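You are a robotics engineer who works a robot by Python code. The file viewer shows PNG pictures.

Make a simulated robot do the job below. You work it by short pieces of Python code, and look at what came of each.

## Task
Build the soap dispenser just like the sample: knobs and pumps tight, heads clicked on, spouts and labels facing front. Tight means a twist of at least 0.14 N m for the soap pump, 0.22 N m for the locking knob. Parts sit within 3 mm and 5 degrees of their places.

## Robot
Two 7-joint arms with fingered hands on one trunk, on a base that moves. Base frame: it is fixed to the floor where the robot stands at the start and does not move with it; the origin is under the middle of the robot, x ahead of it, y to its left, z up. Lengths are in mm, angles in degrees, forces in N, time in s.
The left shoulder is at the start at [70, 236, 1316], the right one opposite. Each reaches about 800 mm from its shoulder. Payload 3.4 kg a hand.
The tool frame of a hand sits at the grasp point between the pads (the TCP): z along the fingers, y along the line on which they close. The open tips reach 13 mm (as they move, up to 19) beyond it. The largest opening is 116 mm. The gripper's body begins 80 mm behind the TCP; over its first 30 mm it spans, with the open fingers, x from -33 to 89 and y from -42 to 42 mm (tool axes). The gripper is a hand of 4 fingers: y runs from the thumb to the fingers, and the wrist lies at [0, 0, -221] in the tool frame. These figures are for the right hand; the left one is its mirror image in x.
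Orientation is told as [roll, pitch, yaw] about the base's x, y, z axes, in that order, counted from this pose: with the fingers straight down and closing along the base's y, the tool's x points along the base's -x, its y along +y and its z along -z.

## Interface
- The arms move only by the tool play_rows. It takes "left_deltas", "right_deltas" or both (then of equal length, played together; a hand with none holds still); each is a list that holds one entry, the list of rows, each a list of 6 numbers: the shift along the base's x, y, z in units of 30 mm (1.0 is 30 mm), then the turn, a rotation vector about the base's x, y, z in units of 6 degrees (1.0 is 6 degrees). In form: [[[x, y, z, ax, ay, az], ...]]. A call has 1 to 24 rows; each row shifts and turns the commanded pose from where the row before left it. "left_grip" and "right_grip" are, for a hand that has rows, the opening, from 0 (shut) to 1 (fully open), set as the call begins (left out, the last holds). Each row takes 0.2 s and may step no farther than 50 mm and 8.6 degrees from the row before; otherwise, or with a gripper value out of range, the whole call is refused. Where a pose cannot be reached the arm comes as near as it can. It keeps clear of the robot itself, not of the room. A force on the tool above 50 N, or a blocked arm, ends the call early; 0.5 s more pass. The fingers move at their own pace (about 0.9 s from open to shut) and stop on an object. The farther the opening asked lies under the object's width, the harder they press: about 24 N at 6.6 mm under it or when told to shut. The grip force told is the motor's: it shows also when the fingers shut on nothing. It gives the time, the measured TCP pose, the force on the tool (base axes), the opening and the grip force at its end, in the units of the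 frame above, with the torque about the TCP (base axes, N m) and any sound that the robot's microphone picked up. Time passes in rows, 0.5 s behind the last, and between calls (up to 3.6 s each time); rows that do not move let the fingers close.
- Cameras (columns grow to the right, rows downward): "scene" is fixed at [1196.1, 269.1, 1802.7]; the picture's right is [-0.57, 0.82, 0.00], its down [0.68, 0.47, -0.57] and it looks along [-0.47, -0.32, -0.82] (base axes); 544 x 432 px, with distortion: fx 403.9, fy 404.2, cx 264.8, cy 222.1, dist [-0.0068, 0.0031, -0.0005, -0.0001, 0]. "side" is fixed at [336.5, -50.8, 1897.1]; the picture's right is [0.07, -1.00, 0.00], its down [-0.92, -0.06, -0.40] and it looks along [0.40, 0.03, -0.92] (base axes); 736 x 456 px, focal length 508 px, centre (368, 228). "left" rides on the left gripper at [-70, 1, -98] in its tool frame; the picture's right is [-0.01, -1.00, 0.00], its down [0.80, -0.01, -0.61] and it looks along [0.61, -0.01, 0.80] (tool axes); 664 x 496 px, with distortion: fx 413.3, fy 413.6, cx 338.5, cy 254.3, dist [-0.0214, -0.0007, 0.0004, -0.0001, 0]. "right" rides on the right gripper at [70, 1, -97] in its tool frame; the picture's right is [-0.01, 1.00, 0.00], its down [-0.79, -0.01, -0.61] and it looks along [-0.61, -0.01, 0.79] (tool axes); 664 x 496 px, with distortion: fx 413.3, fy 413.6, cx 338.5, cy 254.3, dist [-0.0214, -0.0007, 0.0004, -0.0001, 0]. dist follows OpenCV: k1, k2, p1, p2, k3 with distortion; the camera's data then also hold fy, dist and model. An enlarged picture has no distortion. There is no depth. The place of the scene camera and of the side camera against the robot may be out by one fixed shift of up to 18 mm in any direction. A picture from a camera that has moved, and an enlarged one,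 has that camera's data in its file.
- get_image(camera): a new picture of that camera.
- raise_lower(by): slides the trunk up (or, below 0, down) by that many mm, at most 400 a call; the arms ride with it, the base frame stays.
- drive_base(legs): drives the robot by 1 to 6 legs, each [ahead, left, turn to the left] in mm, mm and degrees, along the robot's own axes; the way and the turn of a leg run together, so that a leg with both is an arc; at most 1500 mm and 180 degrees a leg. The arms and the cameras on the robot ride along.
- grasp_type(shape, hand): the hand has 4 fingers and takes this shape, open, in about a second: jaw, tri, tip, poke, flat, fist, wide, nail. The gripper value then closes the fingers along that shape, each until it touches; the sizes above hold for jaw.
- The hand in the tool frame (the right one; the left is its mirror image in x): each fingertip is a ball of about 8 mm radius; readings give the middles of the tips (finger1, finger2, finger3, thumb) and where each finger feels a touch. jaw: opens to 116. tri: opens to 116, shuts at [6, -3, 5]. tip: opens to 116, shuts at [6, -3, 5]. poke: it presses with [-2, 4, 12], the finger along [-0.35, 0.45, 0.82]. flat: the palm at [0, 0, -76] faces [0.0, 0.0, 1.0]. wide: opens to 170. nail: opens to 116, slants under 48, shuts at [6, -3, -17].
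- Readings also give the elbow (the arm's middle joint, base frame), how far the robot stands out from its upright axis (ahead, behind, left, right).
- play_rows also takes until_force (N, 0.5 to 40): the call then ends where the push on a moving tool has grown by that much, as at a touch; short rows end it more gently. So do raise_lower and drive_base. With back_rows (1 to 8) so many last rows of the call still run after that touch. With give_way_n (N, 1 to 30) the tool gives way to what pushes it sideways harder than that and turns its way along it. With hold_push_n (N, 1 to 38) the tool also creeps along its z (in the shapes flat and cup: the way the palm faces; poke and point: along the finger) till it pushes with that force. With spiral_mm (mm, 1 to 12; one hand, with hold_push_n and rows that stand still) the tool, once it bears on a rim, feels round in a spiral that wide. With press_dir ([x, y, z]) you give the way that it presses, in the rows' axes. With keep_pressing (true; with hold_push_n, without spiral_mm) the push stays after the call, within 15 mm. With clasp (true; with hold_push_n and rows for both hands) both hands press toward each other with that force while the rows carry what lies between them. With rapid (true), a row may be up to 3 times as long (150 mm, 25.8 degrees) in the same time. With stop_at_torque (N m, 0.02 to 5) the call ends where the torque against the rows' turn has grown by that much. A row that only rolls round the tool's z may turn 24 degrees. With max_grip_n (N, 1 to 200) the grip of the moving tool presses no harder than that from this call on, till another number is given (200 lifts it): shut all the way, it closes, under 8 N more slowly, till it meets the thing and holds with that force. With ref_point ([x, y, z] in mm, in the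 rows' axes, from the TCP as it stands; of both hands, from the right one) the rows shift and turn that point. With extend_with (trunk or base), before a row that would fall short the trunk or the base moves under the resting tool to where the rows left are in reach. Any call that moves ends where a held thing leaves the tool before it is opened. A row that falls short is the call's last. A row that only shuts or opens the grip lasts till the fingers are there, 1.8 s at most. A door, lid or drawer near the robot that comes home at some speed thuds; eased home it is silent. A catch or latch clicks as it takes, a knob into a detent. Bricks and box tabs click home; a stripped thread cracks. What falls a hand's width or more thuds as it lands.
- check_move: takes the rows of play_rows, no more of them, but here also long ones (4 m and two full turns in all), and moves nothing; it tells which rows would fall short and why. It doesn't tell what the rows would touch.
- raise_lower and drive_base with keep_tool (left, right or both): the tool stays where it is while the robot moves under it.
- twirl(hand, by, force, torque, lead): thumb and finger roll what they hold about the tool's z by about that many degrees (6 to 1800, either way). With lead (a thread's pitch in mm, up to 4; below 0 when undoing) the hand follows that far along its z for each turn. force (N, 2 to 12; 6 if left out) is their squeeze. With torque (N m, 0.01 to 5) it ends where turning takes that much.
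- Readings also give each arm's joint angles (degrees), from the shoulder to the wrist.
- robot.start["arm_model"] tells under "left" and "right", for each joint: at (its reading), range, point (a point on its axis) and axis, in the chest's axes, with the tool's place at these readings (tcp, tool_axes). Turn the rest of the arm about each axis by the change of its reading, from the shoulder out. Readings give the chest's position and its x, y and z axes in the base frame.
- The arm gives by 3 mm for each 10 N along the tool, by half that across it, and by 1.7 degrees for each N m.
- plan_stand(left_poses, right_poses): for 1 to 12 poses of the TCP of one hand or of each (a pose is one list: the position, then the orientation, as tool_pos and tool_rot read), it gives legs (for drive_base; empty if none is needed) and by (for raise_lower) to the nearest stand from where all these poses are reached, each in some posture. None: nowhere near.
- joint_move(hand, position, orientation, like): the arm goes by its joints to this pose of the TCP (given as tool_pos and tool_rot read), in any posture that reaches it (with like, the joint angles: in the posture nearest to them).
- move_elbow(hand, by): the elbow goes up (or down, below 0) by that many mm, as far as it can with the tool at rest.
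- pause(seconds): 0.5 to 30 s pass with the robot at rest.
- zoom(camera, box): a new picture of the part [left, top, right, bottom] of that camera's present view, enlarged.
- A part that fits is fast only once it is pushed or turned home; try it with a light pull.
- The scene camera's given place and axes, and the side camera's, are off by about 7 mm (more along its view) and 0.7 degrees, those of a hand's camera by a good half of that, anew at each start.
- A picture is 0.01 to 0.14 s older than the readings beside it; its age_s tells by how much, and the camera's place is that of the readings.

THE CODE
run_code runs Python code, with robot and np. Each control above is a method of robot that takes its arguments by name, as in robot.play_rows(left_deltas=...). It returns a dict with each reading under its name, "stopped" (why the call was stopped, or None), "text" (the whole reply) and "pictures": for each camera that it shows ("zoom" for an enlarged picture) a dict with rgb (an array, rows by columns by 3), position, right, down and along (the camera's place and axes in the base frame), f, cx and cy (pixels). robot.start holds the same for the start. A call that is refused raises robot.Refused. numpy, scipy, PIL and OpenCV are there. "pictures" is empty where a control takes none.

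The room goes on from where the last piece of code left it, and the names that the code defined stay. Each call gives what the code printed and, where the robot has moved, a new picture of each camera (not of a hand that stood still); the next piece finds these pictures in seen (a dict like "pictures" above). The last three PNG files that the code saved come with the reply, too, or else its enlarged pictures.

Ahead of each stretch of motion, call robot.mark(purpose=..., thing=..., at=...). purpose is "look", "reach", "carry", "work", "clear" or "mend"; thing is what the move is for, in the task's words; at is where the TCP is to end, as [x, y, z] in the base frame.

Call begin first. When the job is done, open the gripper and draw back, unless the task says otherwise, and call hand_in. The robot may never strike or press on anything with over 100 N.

Request:
begin()

```text
The code runs in /workdir/runs/start0.
time: 0.0
left_tool_pos: [525.0, 234.1, 1084.3]
left_tool_rot: [0.0, 0.0, 0.1]
left_contact_force: [-0.4, -1.1, 0.1]
left_wrist_torque: [0.02, 0.03, 0.01]
left_finger_gap: 115.9
left_grasp_force: 0.0
left_shape: jaw
left_fingertips: [[-18.2, 66.6, 4.7], [19.6, 66.5, 4.5], [18.5, -66.4, 5.2], [-19.5, -66.5, 5.0]]
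left_joint angles: [53.1, 33.2, -37.4, 89.4, 55.8, -115.4, 123.8]
left_elbow: [276.6, 367.3, 1193.0]
right_tool_pos: [469.7, -232.7, 1105.0]
right_tool_rot: [0.0, 0.1, 0.0]
right_contact_force: [-0.4, 0.2, -0.3]
right_wrist_torque: [0.02, -0.03, 0.05]
right_finger_gap: 116.0
right_grasp_force: 0.1
right_shape: jaw
right_fingertips: [[18.7, 66.7, 5.0], [-18.9, 66.6, 4.7], [-18.5, -65.9, 4.9], [19.1, -65.5, 5.8]]
right_joint angles: [55.2, 45.2, -44.0, 105.3, 70.3, -113.8, -43.9]
right_elbow: [250.2, -416.2, 1215.5]
trunk travel left (down, up): [-822.0, 118.0]
robot x, y, heading: [2.3, 0.5, -0.0]
stands out: [620.0, 263.0, 448.0, 494.0]
chest position: [3.8, 0.3, 1316.1]
chest axes: [[1.0, 0.0, -0.003], [0.0, 1.0, 0.0001], [0.003, -0.0001, 1.0]]
at 0 s; pictures: scene, right, left, side
```

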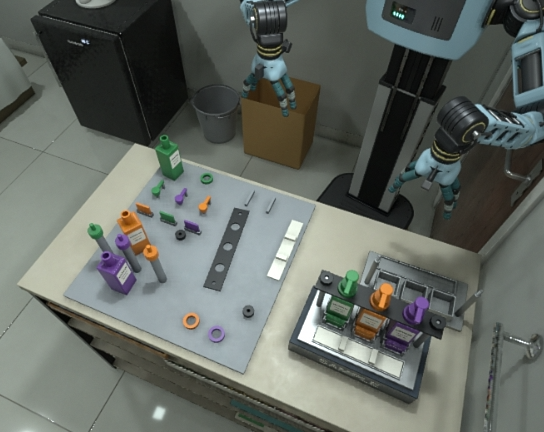

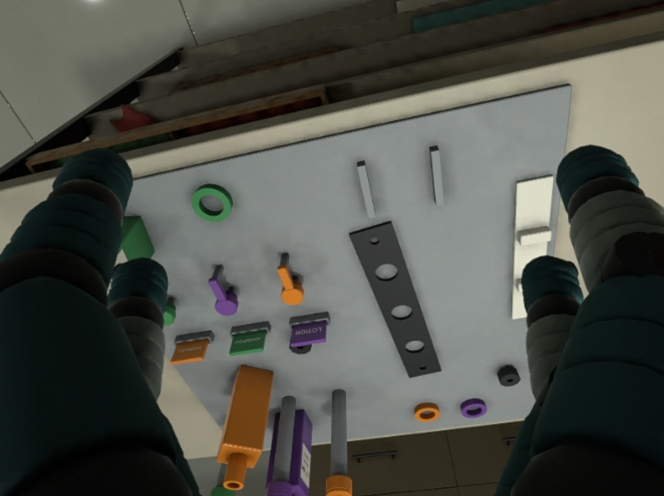

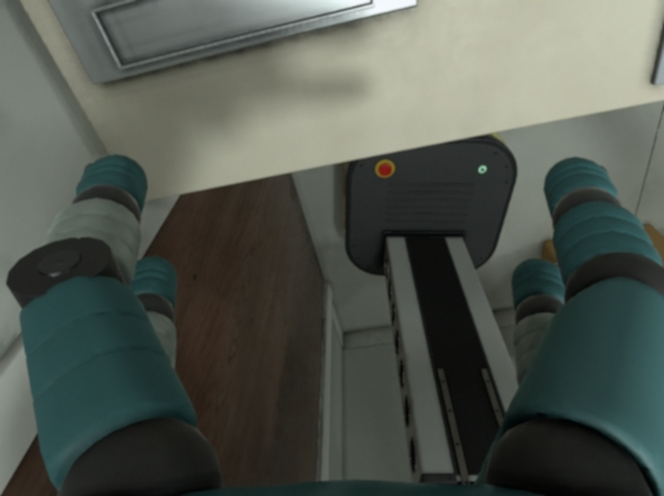

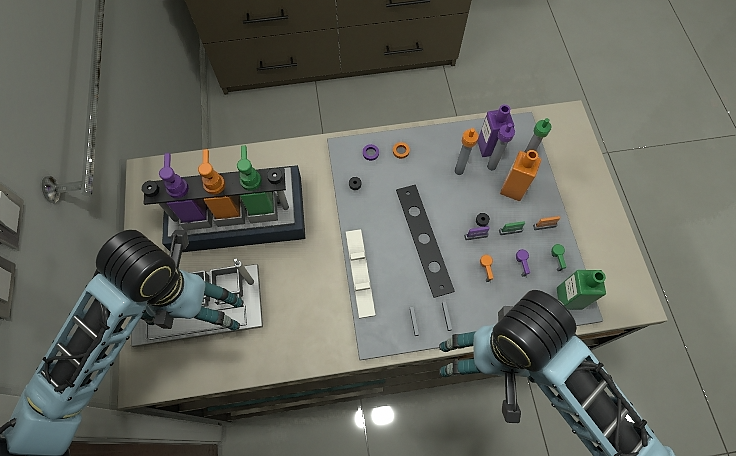

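```python
import numpy as np, cv2, json
from PIL import Image
print(robot.start.keys())
for k,v in robot.start['pictures'].items():
    print(k,{a:(b if a!='rgb' else b.shape) for a,b in v.items()})
print(robot.start['arm_model'])
r=robot.zoom(camera='scene',box=[280,230,490,410])
print(r['text']); 
z1=r['pictures']['zoom']; print({a:(b if a!='rgb' else b.shape) for a,b in z1.items()})
r=robot.zoom(camera='side',box=[120,130,320,260])
r=robot.zoom(camera='side',box=[120,230,320,360])
```

```text
dict_keys(['stopped', 'text', 'time', 'left_tool_pos', 'left_tool_rot', 'left_contact_force', 'left_wrist_torque', 'left_finger_gap', 'left_grasp_force', 'left_shape', 'left_fingertips', 'left_joint angles', 'left_elbow', 'right_tool_pos', 'right_tool_rot', 'right_contact_force', 'right_wrist_torque', 'right_finger_gap', 'right_grasp_force', 'right_shape', 'right_fingertips', 'right_joint angles', 'right_elbow', 'trunk travel left (down, up)', 'robot x, y, heading', 'stands out', 'chest position', 'chest axes', 'pictures', 'arm_model'])
scene {'position': array([1196.1,  269.1, 1802.7]), 'right': array([-0.5682,  0.8229,  0.    ]), 'down': array([ 0.6769,  0.4674, -0.5686]), 'along': array([-0.4679, -0.3231, -0.8226]), 'f': 403.9, 'cx': 264.8, 'cy': 222.1, 'fy': 404.2, 'dist': array([-0.0068,  0.0031, -0.0005, -0.0001,  0.    ]), 'model': 'radial', 'age_s': 0.101, 'rgb': (432, 544, 3)}
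right {'position': array([ 400.3, -232.7, 1203.3]), 'right': array([8.6e-03, 1.0e+00, 2.0e-04]), 'down': array([ 0.7957, -0.007 ,  0.6056]), 'along': array([ 0.6056, -0.005 , -0.7957]), 'f': 413.3, 'cx': 338.5, 'cy': 254.3, 'fy': 413.6, 'dist': array([-0.0214, -0.0007,  0.0004, -0.0001,  0.    ]), 'model': 'radial', 'age_s': 0.111, 'rgb': (496, 664, 3)}
left {'position': array([ 594.7,  236.5, 1181.2]), 'right': array([ 8.8e-03, -1.0e+00, -3.0e-04]), 'down': array([-0.7946, -0.0071,  0.6071]), 'along': array([-0.6071, -0.0051, -0.7947]), 'f': 413.3, 'cx': 338.5, 'cy': 254.3, 'fy': 413.6, 'dist': array([-0.0214, -0.0007,  0.0004, -0.0001,  0.    ]), 'model': 'radial', 'age_s': 0.119, 'rgb': (496, 664, 3)}
side {'position': array([ 336.5,  -50.8, 1897.1]), 'right': array([ 0.0657, -0.9978,  0.    ]), 'down': array([-0.916 , -0.0603, -0.3966]), 'along': array([ 0.3957,  0.026 , -0.918 ]), 'f': 507.9, 'cx': 368.0, 'cy': 228.0, 'age_s': 0.129, 'rgb': (456, 736, 3)}
{'left': {'at': [53.1, 33.23, -37.43, 89.4, 55.79, -115.37, 123.79], 'range': [[-66.0, 170.0], [-23.0, 147.0], [-147.0, 147.0], [2.0, 144.0], [-164.0, 164.0], [-115.0, 115.0], [-172.0, 172.0]], 'point': [[66.0, 169.3, 0.3], [66.0, 236.2, 0.3], [121.0, 281.2, -40.8], [270.6, 371.5, -124.0], [362.4, 338.6, -96.5], [516.9, 234.9, -7.3], [517.2, 234.9, -62.3]], 'axis': [[0.0, -1.0, 0.0001], [0.598, 0.0001, 0.8015], [-0.6705, -0.548, 0.5002], [-0.0146, -0.6643, -0.7473], [-0.7488, 0.5026, -0.4321], [-0.5562, -0.831, -0.0027], [-0.0049, 0.0, 1.0]], 'slides': [False, False, False, False, False, False, False], 'tcp': [518.0, 234.9, -228.7], 'tool_axes': [[-1.0, 0.0001, -0.0049], [0.0001, 1.0, 0.0], [0.0049, 0.0, -1.0]]}, 'right': {'at': [55.23, 45.17, -44.02, 105.29, 70.34, -113.79, -43.87], 'range': [[-66.0, 170.0], [-23.0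, 147.0], [-147.0, 147.0], [2.0, 144.0], [-164.0, 164.0], [-115.0, 115.0], [-172.0, 172.0]], 'point': [[66.0, -169.0, 0.3], [66.0, -235.9, 0.3], [113.6, -294.1, -32.5], [248.1, -415.9, -100.2], [331.7, -367.7, -69.4], [462.1, -231.6, 14.5], [462.4, -231.6, -40.5]], 'axis': [[0.0, -1.0, 0.0001], [-0.5678, -0.0001, -0.8232], [0.5803, -0.7093, -0.4002], [-0.0252, -0.5068, 0.8617], [0.6321, 0.6597, 0.4065], [0.7209, -0.6931, 0.0038], [0.0052, -0.0002, -1.0]], 'slides': [False, False, False, False, False, False, False], 'tcp': [463.3, -231.6, -206.9], 'tool_axes': [[-1.0, 0.0001, -0.0052], [0.0001, 1.0, -0.0002], [0.0052, -0.0002, -1.0]]}}
2.41 times; it has an f, cx and cy of its own
{'position': array([1196.1,  269.1, 1802.7]), 'right': array([-0.5682,  0.8229,  0.    ]), 'down': array([ 0.6769,  0.4674, -0.5686]), 'along': array([-0.4679, -0.3231, -0.8226]), 'f': 973.2, 'cx': -18.7, 'cy': -19.2, 'age_s': 0.101, 'rgb': (435, 544, 3)}
at 0 s; pictures: 002_zoom.png, 003_zoom.png, 004_zoom.png
```

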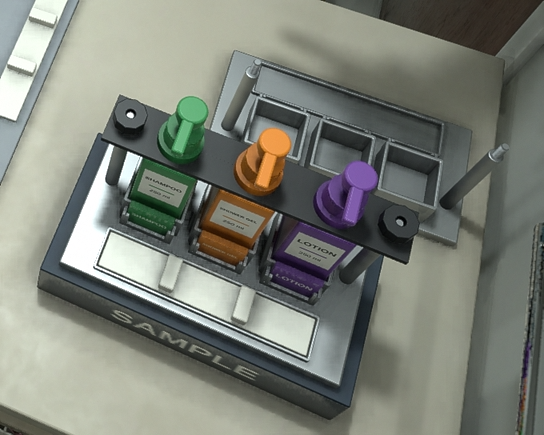

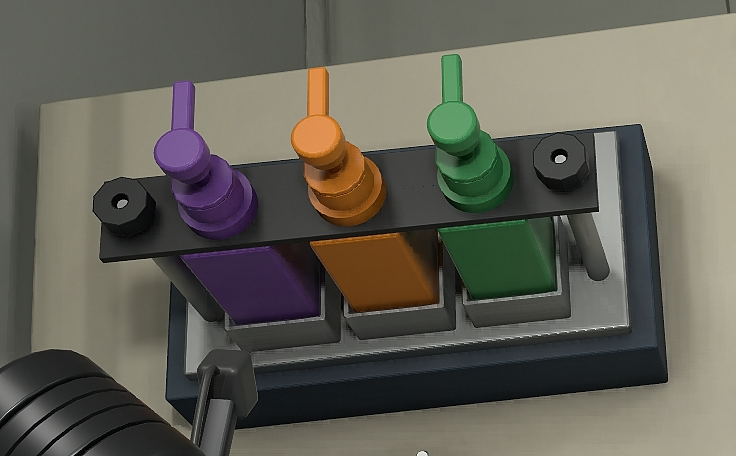

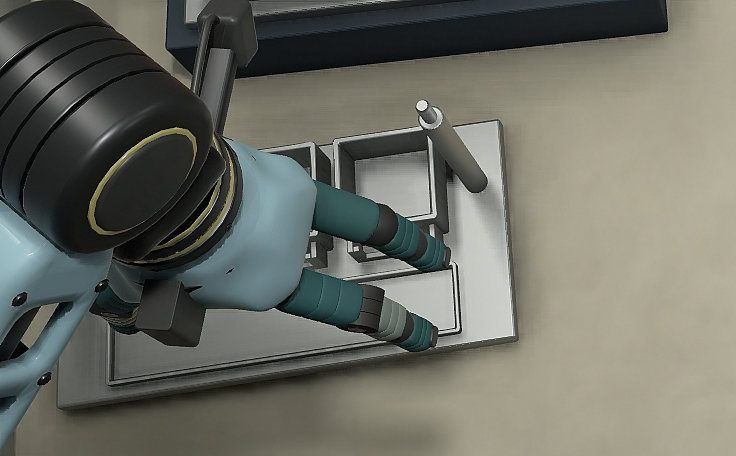

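```python
import os
os.makedirs('/workdir/im',exist_ok=True)
Z={}
def zm(name,cam,box):
    r=robot.zoom(camera=cam,box=box); Z[name]=r['pictures']['zoom']; return Z[name]
zm('s1','scene',[300,255,390,340]); zm('s2','scene',[360,270,450,360]); zm('s3','scene',[300,300,420,390])
```

```text
at 0 s; pictures: 005_zoom.png, 006_zoom.png, 007_zoom.png
```

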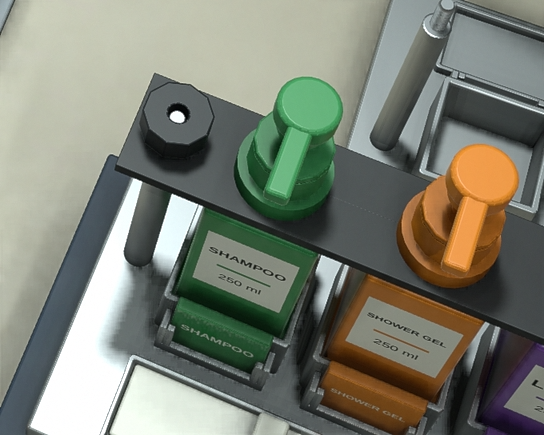

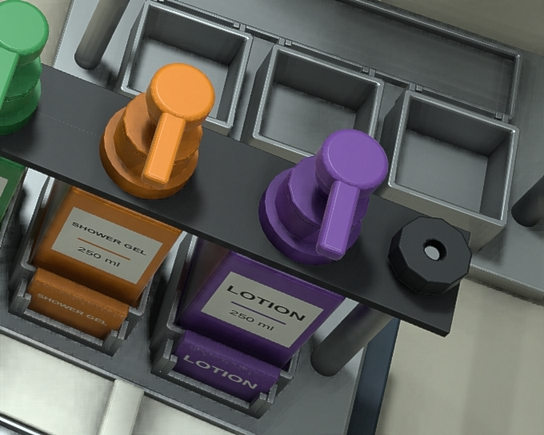

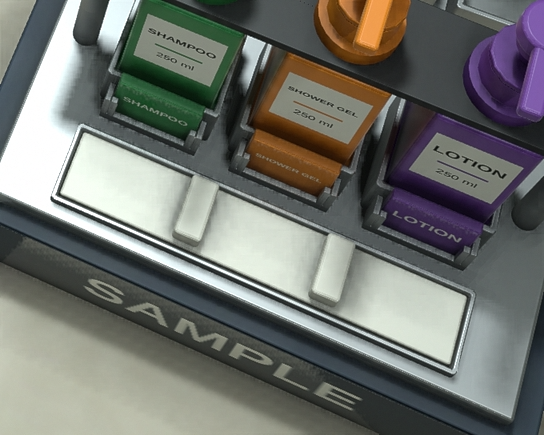

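```python
zm('p1','side',[440,95,570,210]); zm('p2','side',[455,200,615,315]); zm('p3','side',[330,170,480,345])
```

```text
at 0 s; pictures: 008_zoom.png, 009_zoom.png, 010_zoom.png
```

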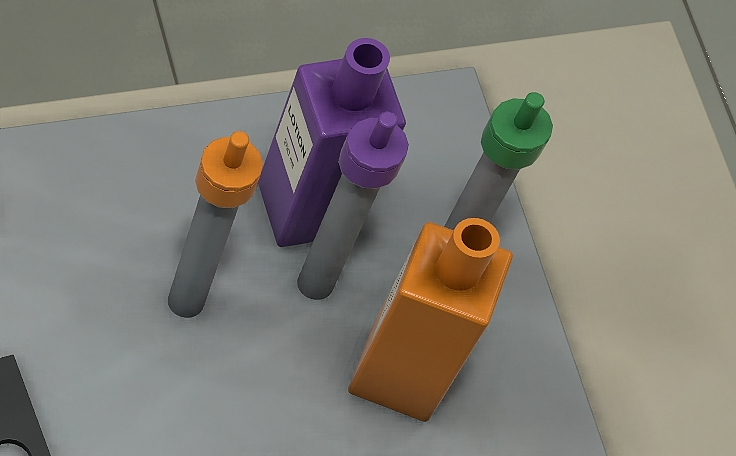

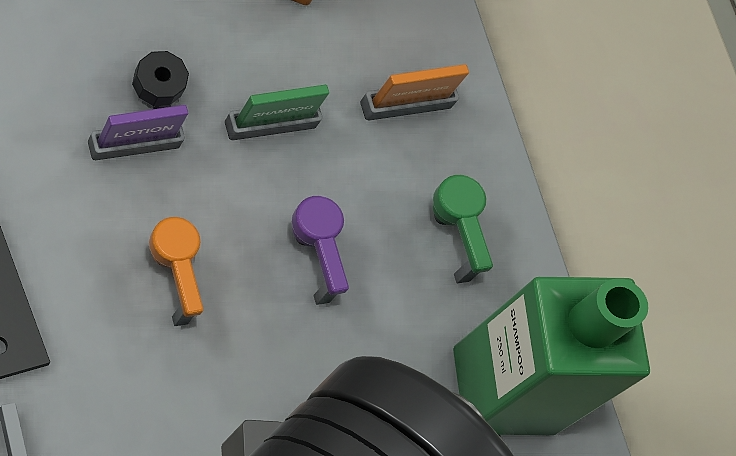

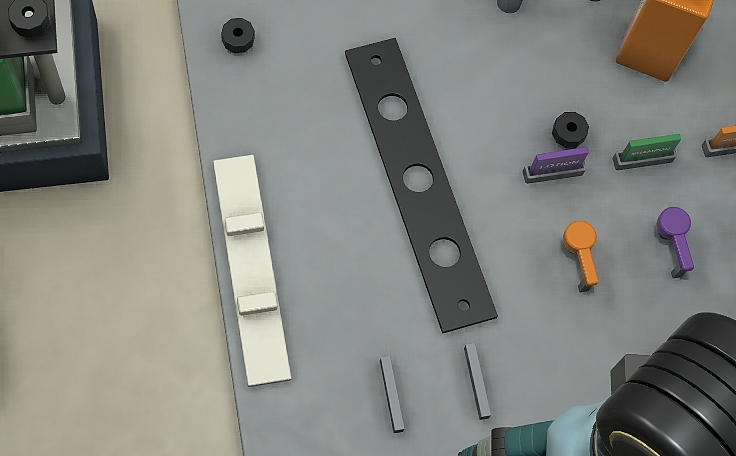

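```python
zm('q1','scene',[75,200,185,300]); zm('q2','scene',[125,130,235,245]); zm('q3','scene',[195,180,315,300])
```

```text
at 0 s; pictures: 011_zoom.png, 012_zoom.png, 013_zoom.png
```

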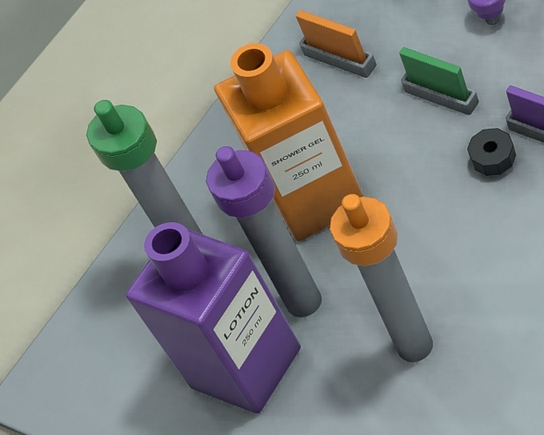

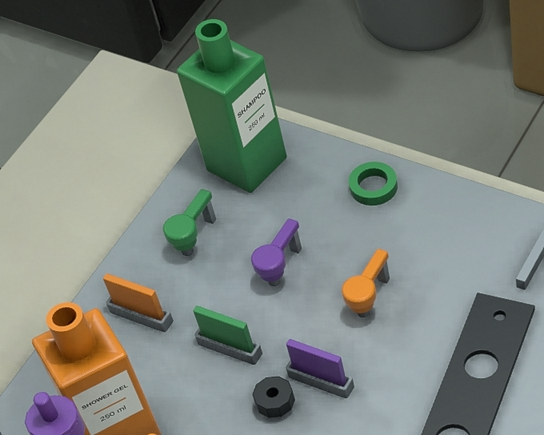

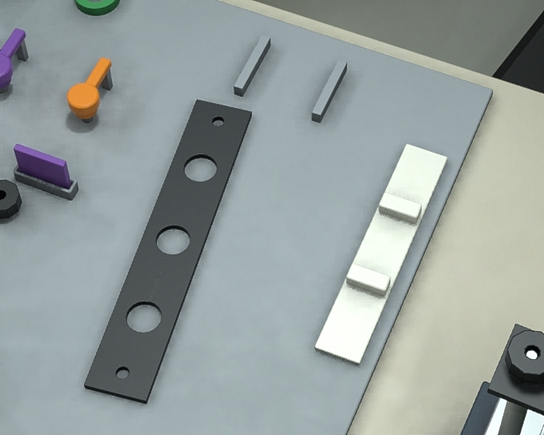

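```python
zm('b1','scene',[355,245,425,305]); zm('b2','scene',[410,265,490,340]); zm('q4','scene',[170,295,270,355])
```

```text
at 0 s; pictures: 014_zoom.png, 015_zoom.png, 016_zoom.png
```

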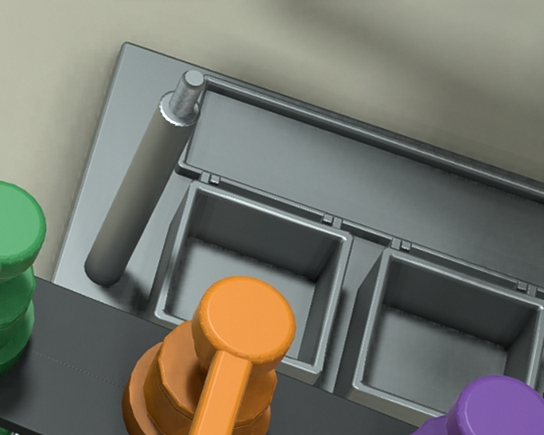

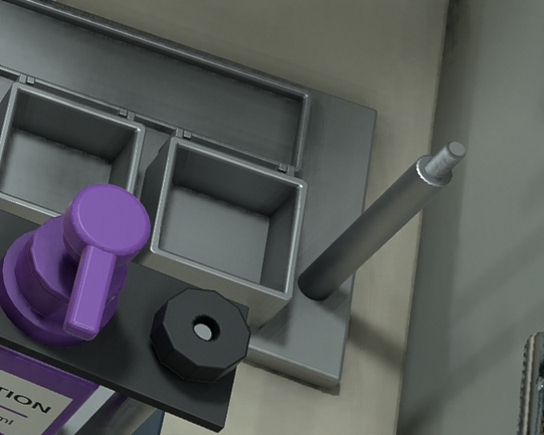

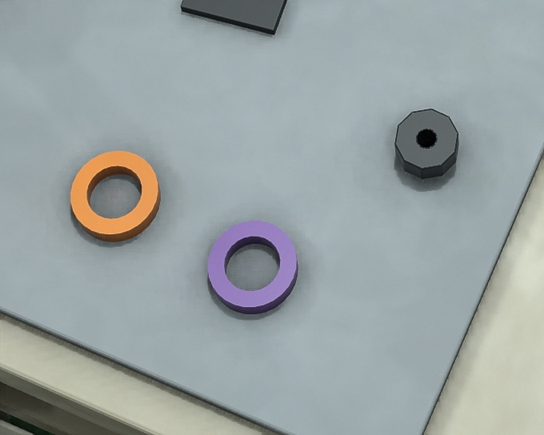

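```python
zm('r1','right',[150,230,350,380]); zm('r2','right',[190,350,390,496]); zm('r3','right',[380,130,600,430])
```

```text
at 0 s; pictures: 017_zoom.png, 018_zoom.png, 019_zoom.png
```

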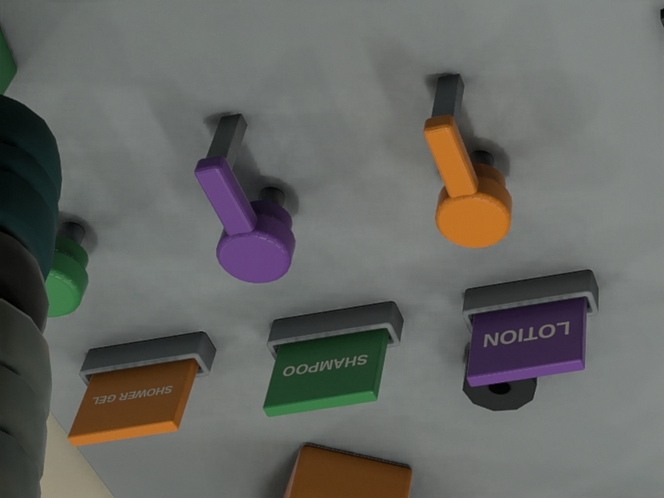

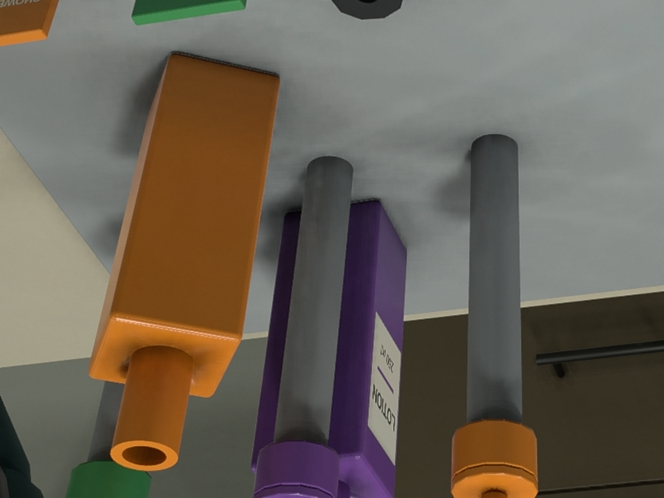

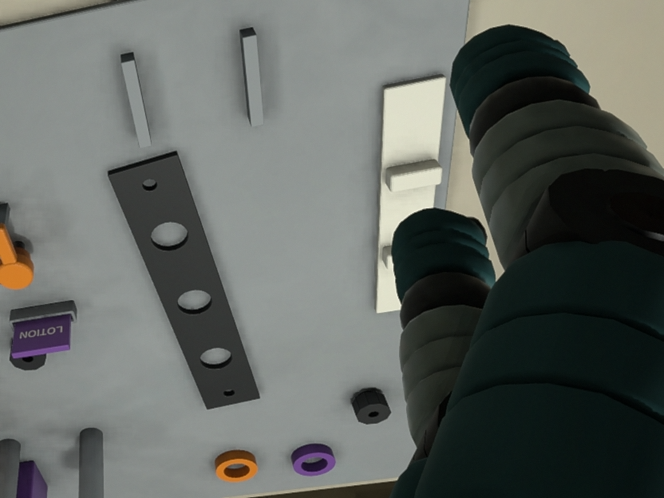

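```python
from scipy.spatial.transform import Rotation as Rot
from scipy.optimize import least_squares
np.set_printoptions(precision=2,suppress=True,linewidth=160)
def camR(c): return np.array([c['right'],c['down'],c['along']])
def norm_px(c,uv):
    uv=np.array(uv,float)
    x=np.array([(uv[0]-c['cx'])/c['f'],(uv[1]-c['cy'])/c.get('fy',c['f'])])
    if 'dist' in c and c['dist'] is not None:
        K=np.array([[c['f'],0,c['cx']],[0,c.get('fy',c['f']),c['cy']],[0,0,1]])
        x=cv2.undistortPoints(uv.reshape(1,1,2),K,np.array(c['dist'],float)).ravel()
    return x
def ray(c,uv):
    x=norm_px(c,uv); d=camR(c).T@np.array([x[0],x[1],1.]); return np.array(c['position'],float),d/np.linalg.norm(d)
def proj(c,P):
    P=np.atleast_2d(np.array(P,float)); q=(P-c['position'])@camR(c).T
    x=q[:,0]/q[:,2]; y=q[:,1]/q[:,2]
    if 'dist' in c and c['dist'] is not None:
        k1,k2,p1,p2,k3=c['dist']; r2=x*x+y*y; s=1+k1*r2+k2*r2**2+k3*r2**3
        x,y=x*s+2*p1*x*y+p2*(r2+2*x*x), y*s+p1*(r2+2*y*y)+2*p2*x*y
    o=np.c_[x*c['f']+c['cx'],y*c.get('fy',c['f'])+c['cy']]
    return o[0] if len(o)==1 else o
def tri(*obs):
    A=np.zeros((3,3));b=np.zeros(3);rs=[]
    for c,uv in obs:
        o,d=ray(c,uv);M=np.eye(3)-np.outer(d,d);A+=M;b+=M@o;rs.append((o,M))
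    P=np.linalg.solve(A,b); return P,[round(float(np.linalg.norm(M@(P-o))),1) for o,M in rs]
def onz(c,uv,z):
    o,d=ray(c,uv); return o+d*(z-o[2])/d[2]
for n,a,b,c in [('hfar',(376.5,61),(122.5,372.5),(228.5,392)),('b1',(392,107),(143.5,317),(215.5,356)),('b2',(418,178),(173,239.5),(194,300)),('b3',(445,253),(200,167.5),(169,234)),('hnear',(463.5,305.5),(218,121.5),(149.5,184))]:
    print(n,*tri((Z['p3'],a),(Z['q3'],b),(Z['r3'],c)),'|',*tri((Z['p3'],a),(Z['q3'],b)))
print('orange bottle top',*tri((Z['p1'],(477,238)),(Z['q1'],(252,58)),(Z['r2'],(145,456))))
print('purple bottle top',*tri((Z['p1'],(367,56)),(Z['q1'],(167,241))))
print('green bottle top',*tri((Z['p2'],(623,302)),(Z['q2'],(212,29))))
print('pump o',*tri((Z['p1'],(239,138)),(Z['q1'],(351,202))))
print('post R top',*tri((Z['b1'],(192,78)),(seen['side'] if 'seen' in globals() and 'side' in seen else robot.start['pictures']['side'],(235,259.5))))
for k in Z: print(k,Z[k]['rgb'].shape,Z[k]['f'],Z[k]['cx'],Z[k]['cy'])
```

```text
hfar [ 885.12 -112.49  835.14] [4.6, 3.1, 5.0] | [ 884.72 -108.57  842.5 ] [0.2, 0.2]
b1 [ 840.32 -128.2   833.86] [5.2, 3.0, 5.2] | [ 840.39 -124.    842.26] [0.0, 0.0]
b2 [ 774.12 -151.87  834.15] [4.4, 3.0, 4.7] | [ 774.54 -147.96  841.14] [0.5, 0.5]
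b3 [ 707.93 -175.6   833.72] [3.5, 2.8, 4.1] | [ 708.53 -172.19  839.07] [0.7, 0.7]
hnear [ 663.32 -191.26  834.07] [2.8, 3.0, 4.2] | [ 663.77 -188.01  838.17] [0.9, 0.9]
orange bottle top [ 910.44 -356.76  985.53] [6.0, 4.2, 4.9]
purple bottle top [1021.75 -298.86  994.49] [2.0, 2.0]
green bottle top [ 656.02 -458.8   989.78] [4.1, 4.1]
pump o [ 953.51 -225.73 1010.01] [1.9, 1.9]
post R top [651.47 223.2  976.6 ] [3.0, 3.0]
s1 (435, 544, 3) 2064.6 -138.6 -168.0
s2 (435, 544, 3) 1948.2 -405.5 -231.4
s3 (435, 544, 3) 1824.7 -159.1 -338.6
p1 (456, 736, 3) 2014.0 -175.2 527.4
p2 (456, 736, 3) 2014.0 -294.2 111.0
p3 (456, 736, 3) 1323.5 271.6 151.1
q1 (435, 544, 3) 1755.2 858.4 95.9
q2 (435, 544, 3) 1528.6 593.0 348.3
q3 (435, 544, 3) 1464.9 307.6 152.6
b1 (435, 544, 3) 2927.7 -636.6 -166.3
b2 (435, 544, 3) 2334.4 -800.7 -248.3
q4 (435, 544, 3) 2195.8 515.8 -342.1
r1 (498, 664, 3) 1363.9 625.9 80.7
r2 (498, 664, 3) 1359.4 493.1 -309.7
r3 (498, 664, 3) 678.1 90.5 206.2
at 0 s; pictures: none, as the robot has not moved
```

```python
S0=robot.start['pictures']
sc,sd=S0['scene'],S0['side']
for n,uv in [('tableFR',(137,144)),('tableFL',(481,256)),('tableBR',(19,286))]: print(n,onz(sc,uv,830))
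for n,uv in [('tableFR',(666,321)),('tableFL',(118,410)),('tableBR',(582,100)),('tableBL',(127,159))]: print(n,onz(sd,uv,830))
for n,uv in [('box',(245,153)),('box',(301,168)),('bin',(219,132)),('fridge',(145,141)),('fridge',(187,100)),('base',(318,200)),('base',(410,230))]: print(n,onz(sc,uv,0))
print(onz(sc,(241,95),380),onz(sc,(308,115),380),onz(sc,(321,84),380))
lc=S0['left']
for uv in [(350,160),(510,140),(346,240),(518,170),(365,272),(490,262)]: print('base top',onz(lc,uv,250),onz(lc,uv,150))
for uv in [(150,200),(664,100)]: print('edge',onz(lc,uv,830))
rc=S0['right']
for uv in [(0,188),(664,42)]: print('edge',onz(rc,uv,830))
zm('h1','scene',[230,0,320,125]); zm('h2','scene',[380,90,500,225]); zm('h3','side',[425,290,565,425])
```

```text
tableFR [ 624.47 -650.73  830.  ]
tableFL [396.37 445.21 830.  ]
tableBR [1181.21 -531.    830.  ]
tableFR [ 623.6  -665.32  830.  ]
tableFL [371.85 448.   830.  ]
tableBR [1189.91 -545.47  830.  ]
tableBL [940.32 576.1  830.  ]
box [-185.02 -832.64    0.  ]
box [-275.59 -484.09    0.  ]
bin [ -240.03 -1079.62     0.  ]
fridge [   88.94 -1413.05    -0.  ]
fridge [ -363.24 -1456.35    -0.  ]
base [-124.32 -278.08    0.  ]
base [-228.91  230.58    0.  ]
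[-234.39 -876.97  380.  ] [-303.16 -490.86  380.  ] [-566.51 -564.86  380.  ]
base top [170.24 205.23 250.  ] [124.65 201.87 150.  ]
base top [ 225.08 -169.85  250.  ] [ 185.39 -213.48  150.  ]
base top [-66.82 210.24 250.  ] [-137.86  207.42  150.  ]
base top [ 148.62 -209.49  250.  ] [ 100.72 -257.38  150.  ]
base top [-181.21  152.28  250.  ] [-264.54  143.23  150.  ]
base top [-140.58 -206.69  250.  ] [-219.54 -254.29  150.  ]
edge [391.45 418.84 830.  ]
edge [492.67 -38.88 830.  ]
edge [ 595.83 -581.47  830.  ]
edge [465.71  36.61 830.  ]
at 0 s; pictures: 020_zoom.png, 021_zoom.png, 022_zoom.png
```

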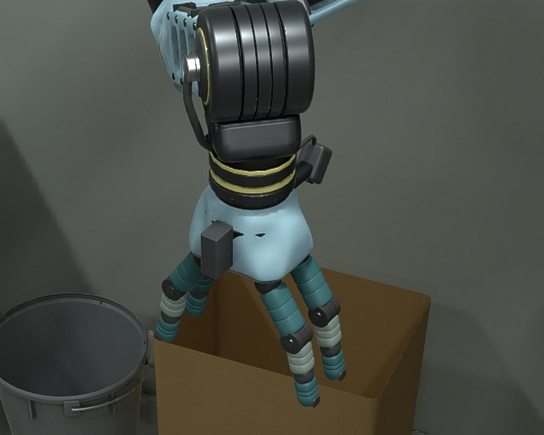

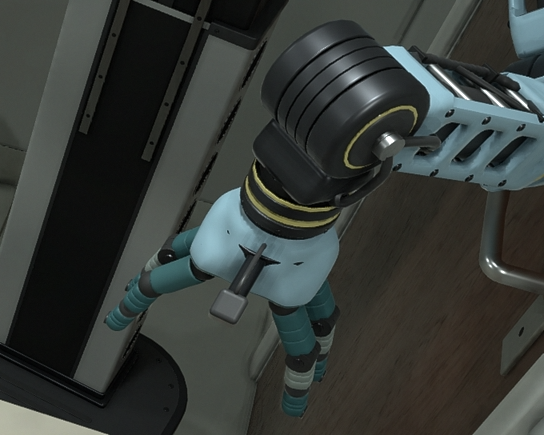

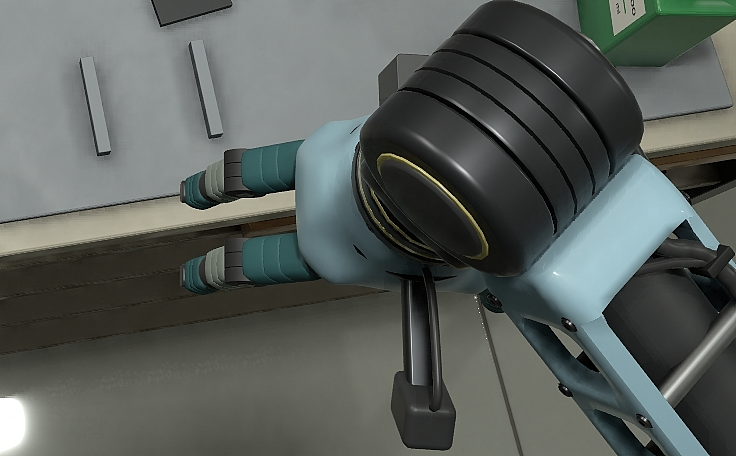

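```python
print('ring o',*tri((Z['q4'],(115,192)),(sd,(401,149.5))))
print('ring p',*tri((Z['q4'],(252,263)),(sd,(371,151.5))))
print('knob1',*tri((Z['q4'],(427,138)),(Z['p3'],(238,33))))
print('knob2',*tri((Z['q1'],(490,146)),(Z['p2'],(162,74))))
print('pump p',*tri((Z['p1'],(387,119)),(Z['q1'],(225,154))))
print('pump g',*tri((Z['p1'],(535,100)),(Z['q1'],(103,107))))
print('ring g',onz(Z['q2'],(373,180),843))
print('post L',onz(Z['b2'],(456,150),977))
tests={'purpleB':[1020,-300,950,0,0,12],'ringP':[985,-20,840,0,0,12],'pumpG':[975,-405,985,0,0,12],'greenB':[656,-459,950,0,0,12],'postL':[600,455,970,0,0,12],'postR':[651,223,970,0,0,12],'knob1':[915,15,840,0,0,12]}
for k,p in tests.items():
    for h in ('left','right'):
        try:
            r=robot.plan_stand(**{h+'_poses':[p]}); print(k,h,r['text'])
        except Exception as e: print(k,h,e)
```

```text
ring o [998.27 -87.07 850.39] [0.2, 0.2]
ring p [988.53 -15.67 849.66] [0.5, 0.5]
knob1 [898.65  15.44 854.89] [0.8, 0.8]
knob2 [ 824.58 -277.03  855.65] [1.3, 1.3]
pump p [ 970.09 -303.1  1010.08] [2.3, 2.3]
pump g [ 986.56 -380.96 1010.39] [2.8, 2.8]
ring g [ 614.41 -353.44  843.  ]
post L [605.04 448.36 977.  ]
purpleB left legs: [[900.0, -900.0, 0.0]]
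by: 0.0
purpleB right legs: [[300.0, -525.0, 0.0], [0.0, 0.0, 90.0]]
by: -100.0
ringP left legs: [[225.0, -150.0, 0.0], [0.0, 0.0, -60.0]]
by: -200.0
ringP right legs: [[225.0, -150.0, 0.0], [0.0, 0.0, 90.0]]
by: -200.0
pumpG left legs: [[300.0, -525.0, 0.0], [0.0, 0.0, -60.0]]
by: 0.0
pumpG right legs: [[300.0, -525.0, 0.0], [0.0, 0.0, 60.0]]
by: -100.0
greenB left legs: [[225.0, -450.0, 0.0]]
by: 0.0
greenB right legs: [[150.0, -75.0, 0.0]]
by: -100.0
postL left legs: [[150.0, 0.0, 0.0]]
by: 0.0
postL right legs: [[75.0, 75.0, 0.0], [0.0, 0.0, 90.0]]
by: 0.0
postR left legs: [[150.0, 0.0, 0.0]]
by: 0.0
postR right legs: [[150.0, 75.0, 0.0], [0.0, 0.0, 30.0]]
by: -100.0
knob1 left legs: [[225.0, -150.0, 0.0], [0.0, 0.0, -60.0]]
by: -200.0
knob1 right legs: [[225.0, -150.0, 0.0], [0.0, 0.0, 90.0]]
by: -200.0
at 0 s; pictures: scene, side
```

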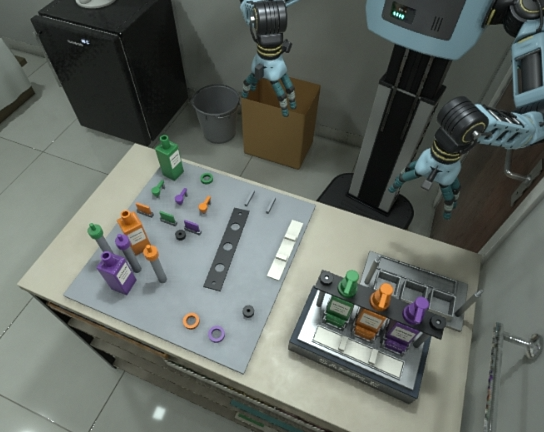

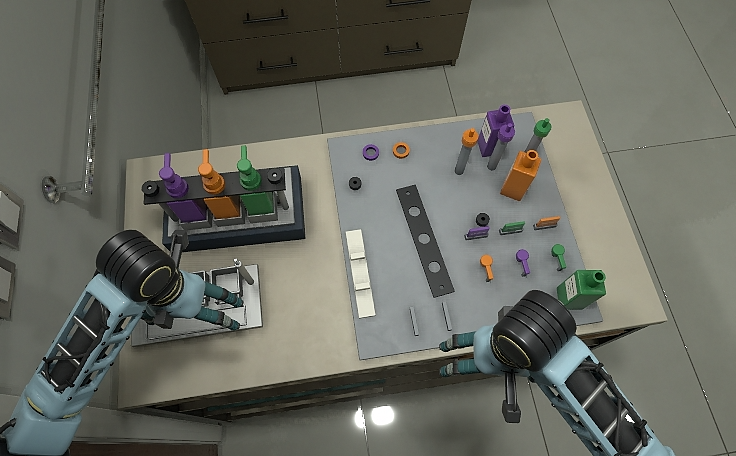

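```python
import time
SZ={'scene':(544,432),'side':(736,456),'left':(664,496),'right':(664,496)}
F0={'scene':(403.9,264.8,222.1),'side':(507.9,368,228),'left':(413.3,338.5,254.3),'right':(413.3,338.5,254.3)}
def mosaic(cam,box,k=6):
    W,H=SZ[cam]; f0,cx0,cy0=F0[cam]; tw,th=W/k,H/k
    nx=max(1,int(np.ceil((box[2]-box[0]-tw)/(tw*0.9)))+1); ny=max(1,int(np.ceil((box[3]-box[1]-th)/(th*0.9)))+1)
    xs=np.linspace(box[0],max(box[0],box[2]-tw),nx); ys=np.linspace(box[1],max(box[1],box[3]-th),ny)
    w,h=int((box[2]-box[0])*k),int((box[3]-box[1])*k); f=f0*k; cx=(cx0-box[0])*k; cy=(cy0-box[1])*k
    acc=np.zeros((h,w,3),np.float32); wt=np.zeros((h,w),np.float32)
    for y in ys:
        for x in xs:
            z=robot.zoom(camera=cam,box=[float(x),float(y),float(min(W,x+tw)),float(min(H,y+th))])['pictures']['zoom']
            s=f/z['f']; M=np.array([[s,0,cx-s*z['cx']],[0,s,cy-s*z['cy']]])
            hh,ww=z['rgb'].shape[:2]
            m=np.minimum.outer(np.minimum(np.arange(hh),np.arange(hh)[::-1]),np.minimum(np.arange(ww),np.arange(ww)[::-1])).astype(np.float32)
            m=np.clip(m-2,0,20)
            mw=cv2.warpAffine(m,M,(w,h)); acc+=cv2.warpAffine(z['rgb'].astype(np.float32),M,(w,h),flags=cv2.INTER_CUBIC)*mw[...,None]; wt+=mw
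    o={a:z[a] for a in ('position','right','down','along')}; o.update(f=f,cx=cx,cy=cy,rgb=np.clip(acc/np.maximum(wt,1e-6)[...,None],0,255).astype(np.uint8),cam=cam)
    return o
t=time.time()
z=robot.zoom(camera='side',box=[400,200,400+736/6,276])['pictures']['zoom']; print(z['f'],z['cx'],z['cy'],z['rgb'].shape,time.time()-t)
MS=mosaic('side',[115,90,675,385]); print(time.time()-t)
MC=mosaic('scene',[55,125,495,410]); print(time.time()-t)
MR=mosaic('right',[100,70,600,496],3); ML=mosaic('left',[0,0,664,170],3); print(time.time()-t)
Image.fromarray(MS['rgb']).resize((1680,885)).save('/workdir/im/ms.png')
Image.fromarray(MC['rgb']).resize((1320,855)).save('/workdir/im/mc.png')
```

```text
3046.6 -191.9 168.0 (456, 736, 3) 1.068397045135498
34.13079762458801
68.47738575935364
85.50451135635376
at 0 s; pictures: ms.png, mc.png
```

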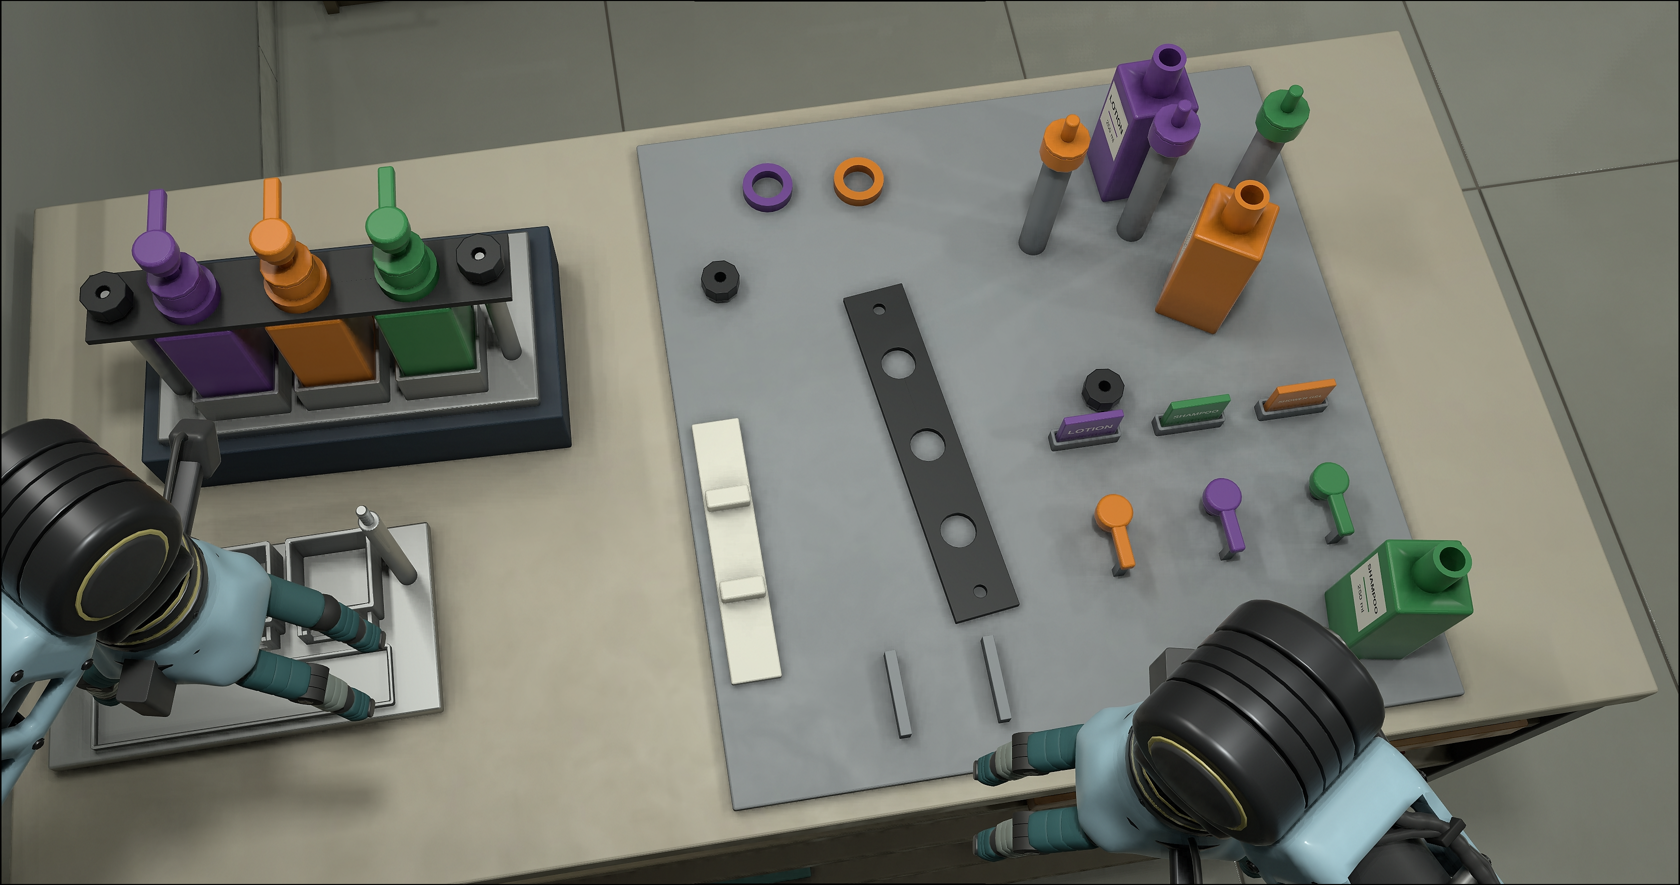

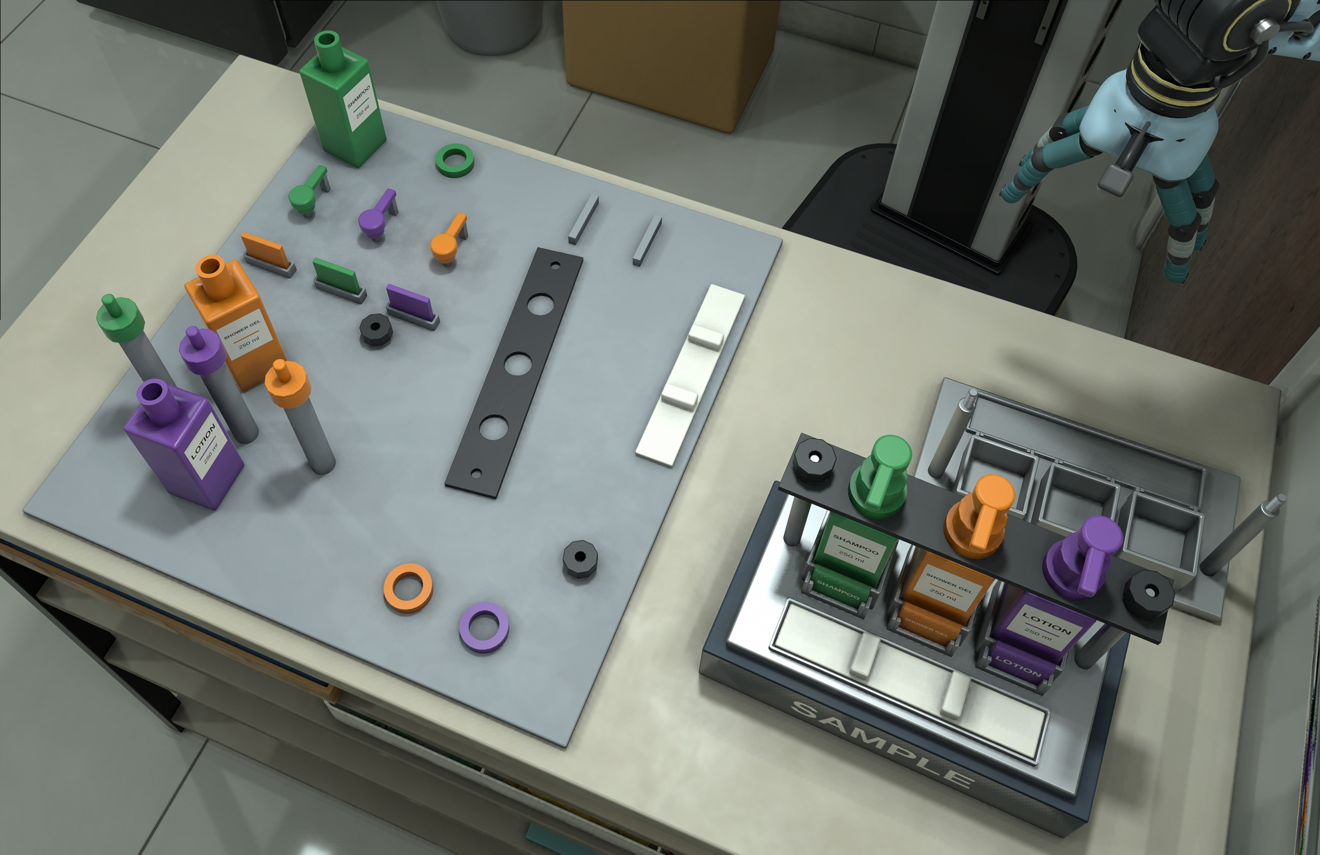

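```python
Image.fromarray(MR['rgb']).save('/workdir/im/mr.png'); Image.fromarray(ML['rgb']).save('/workdir/im/ml.png')
import pickle
pickle.dump(dict(MS=MS,MC=MC,MR=MR,ML=ML),open('/workdir/im/m0.pkl','wb'))
```

```text
at 0 s; pictures: mr.png, ml.png
```

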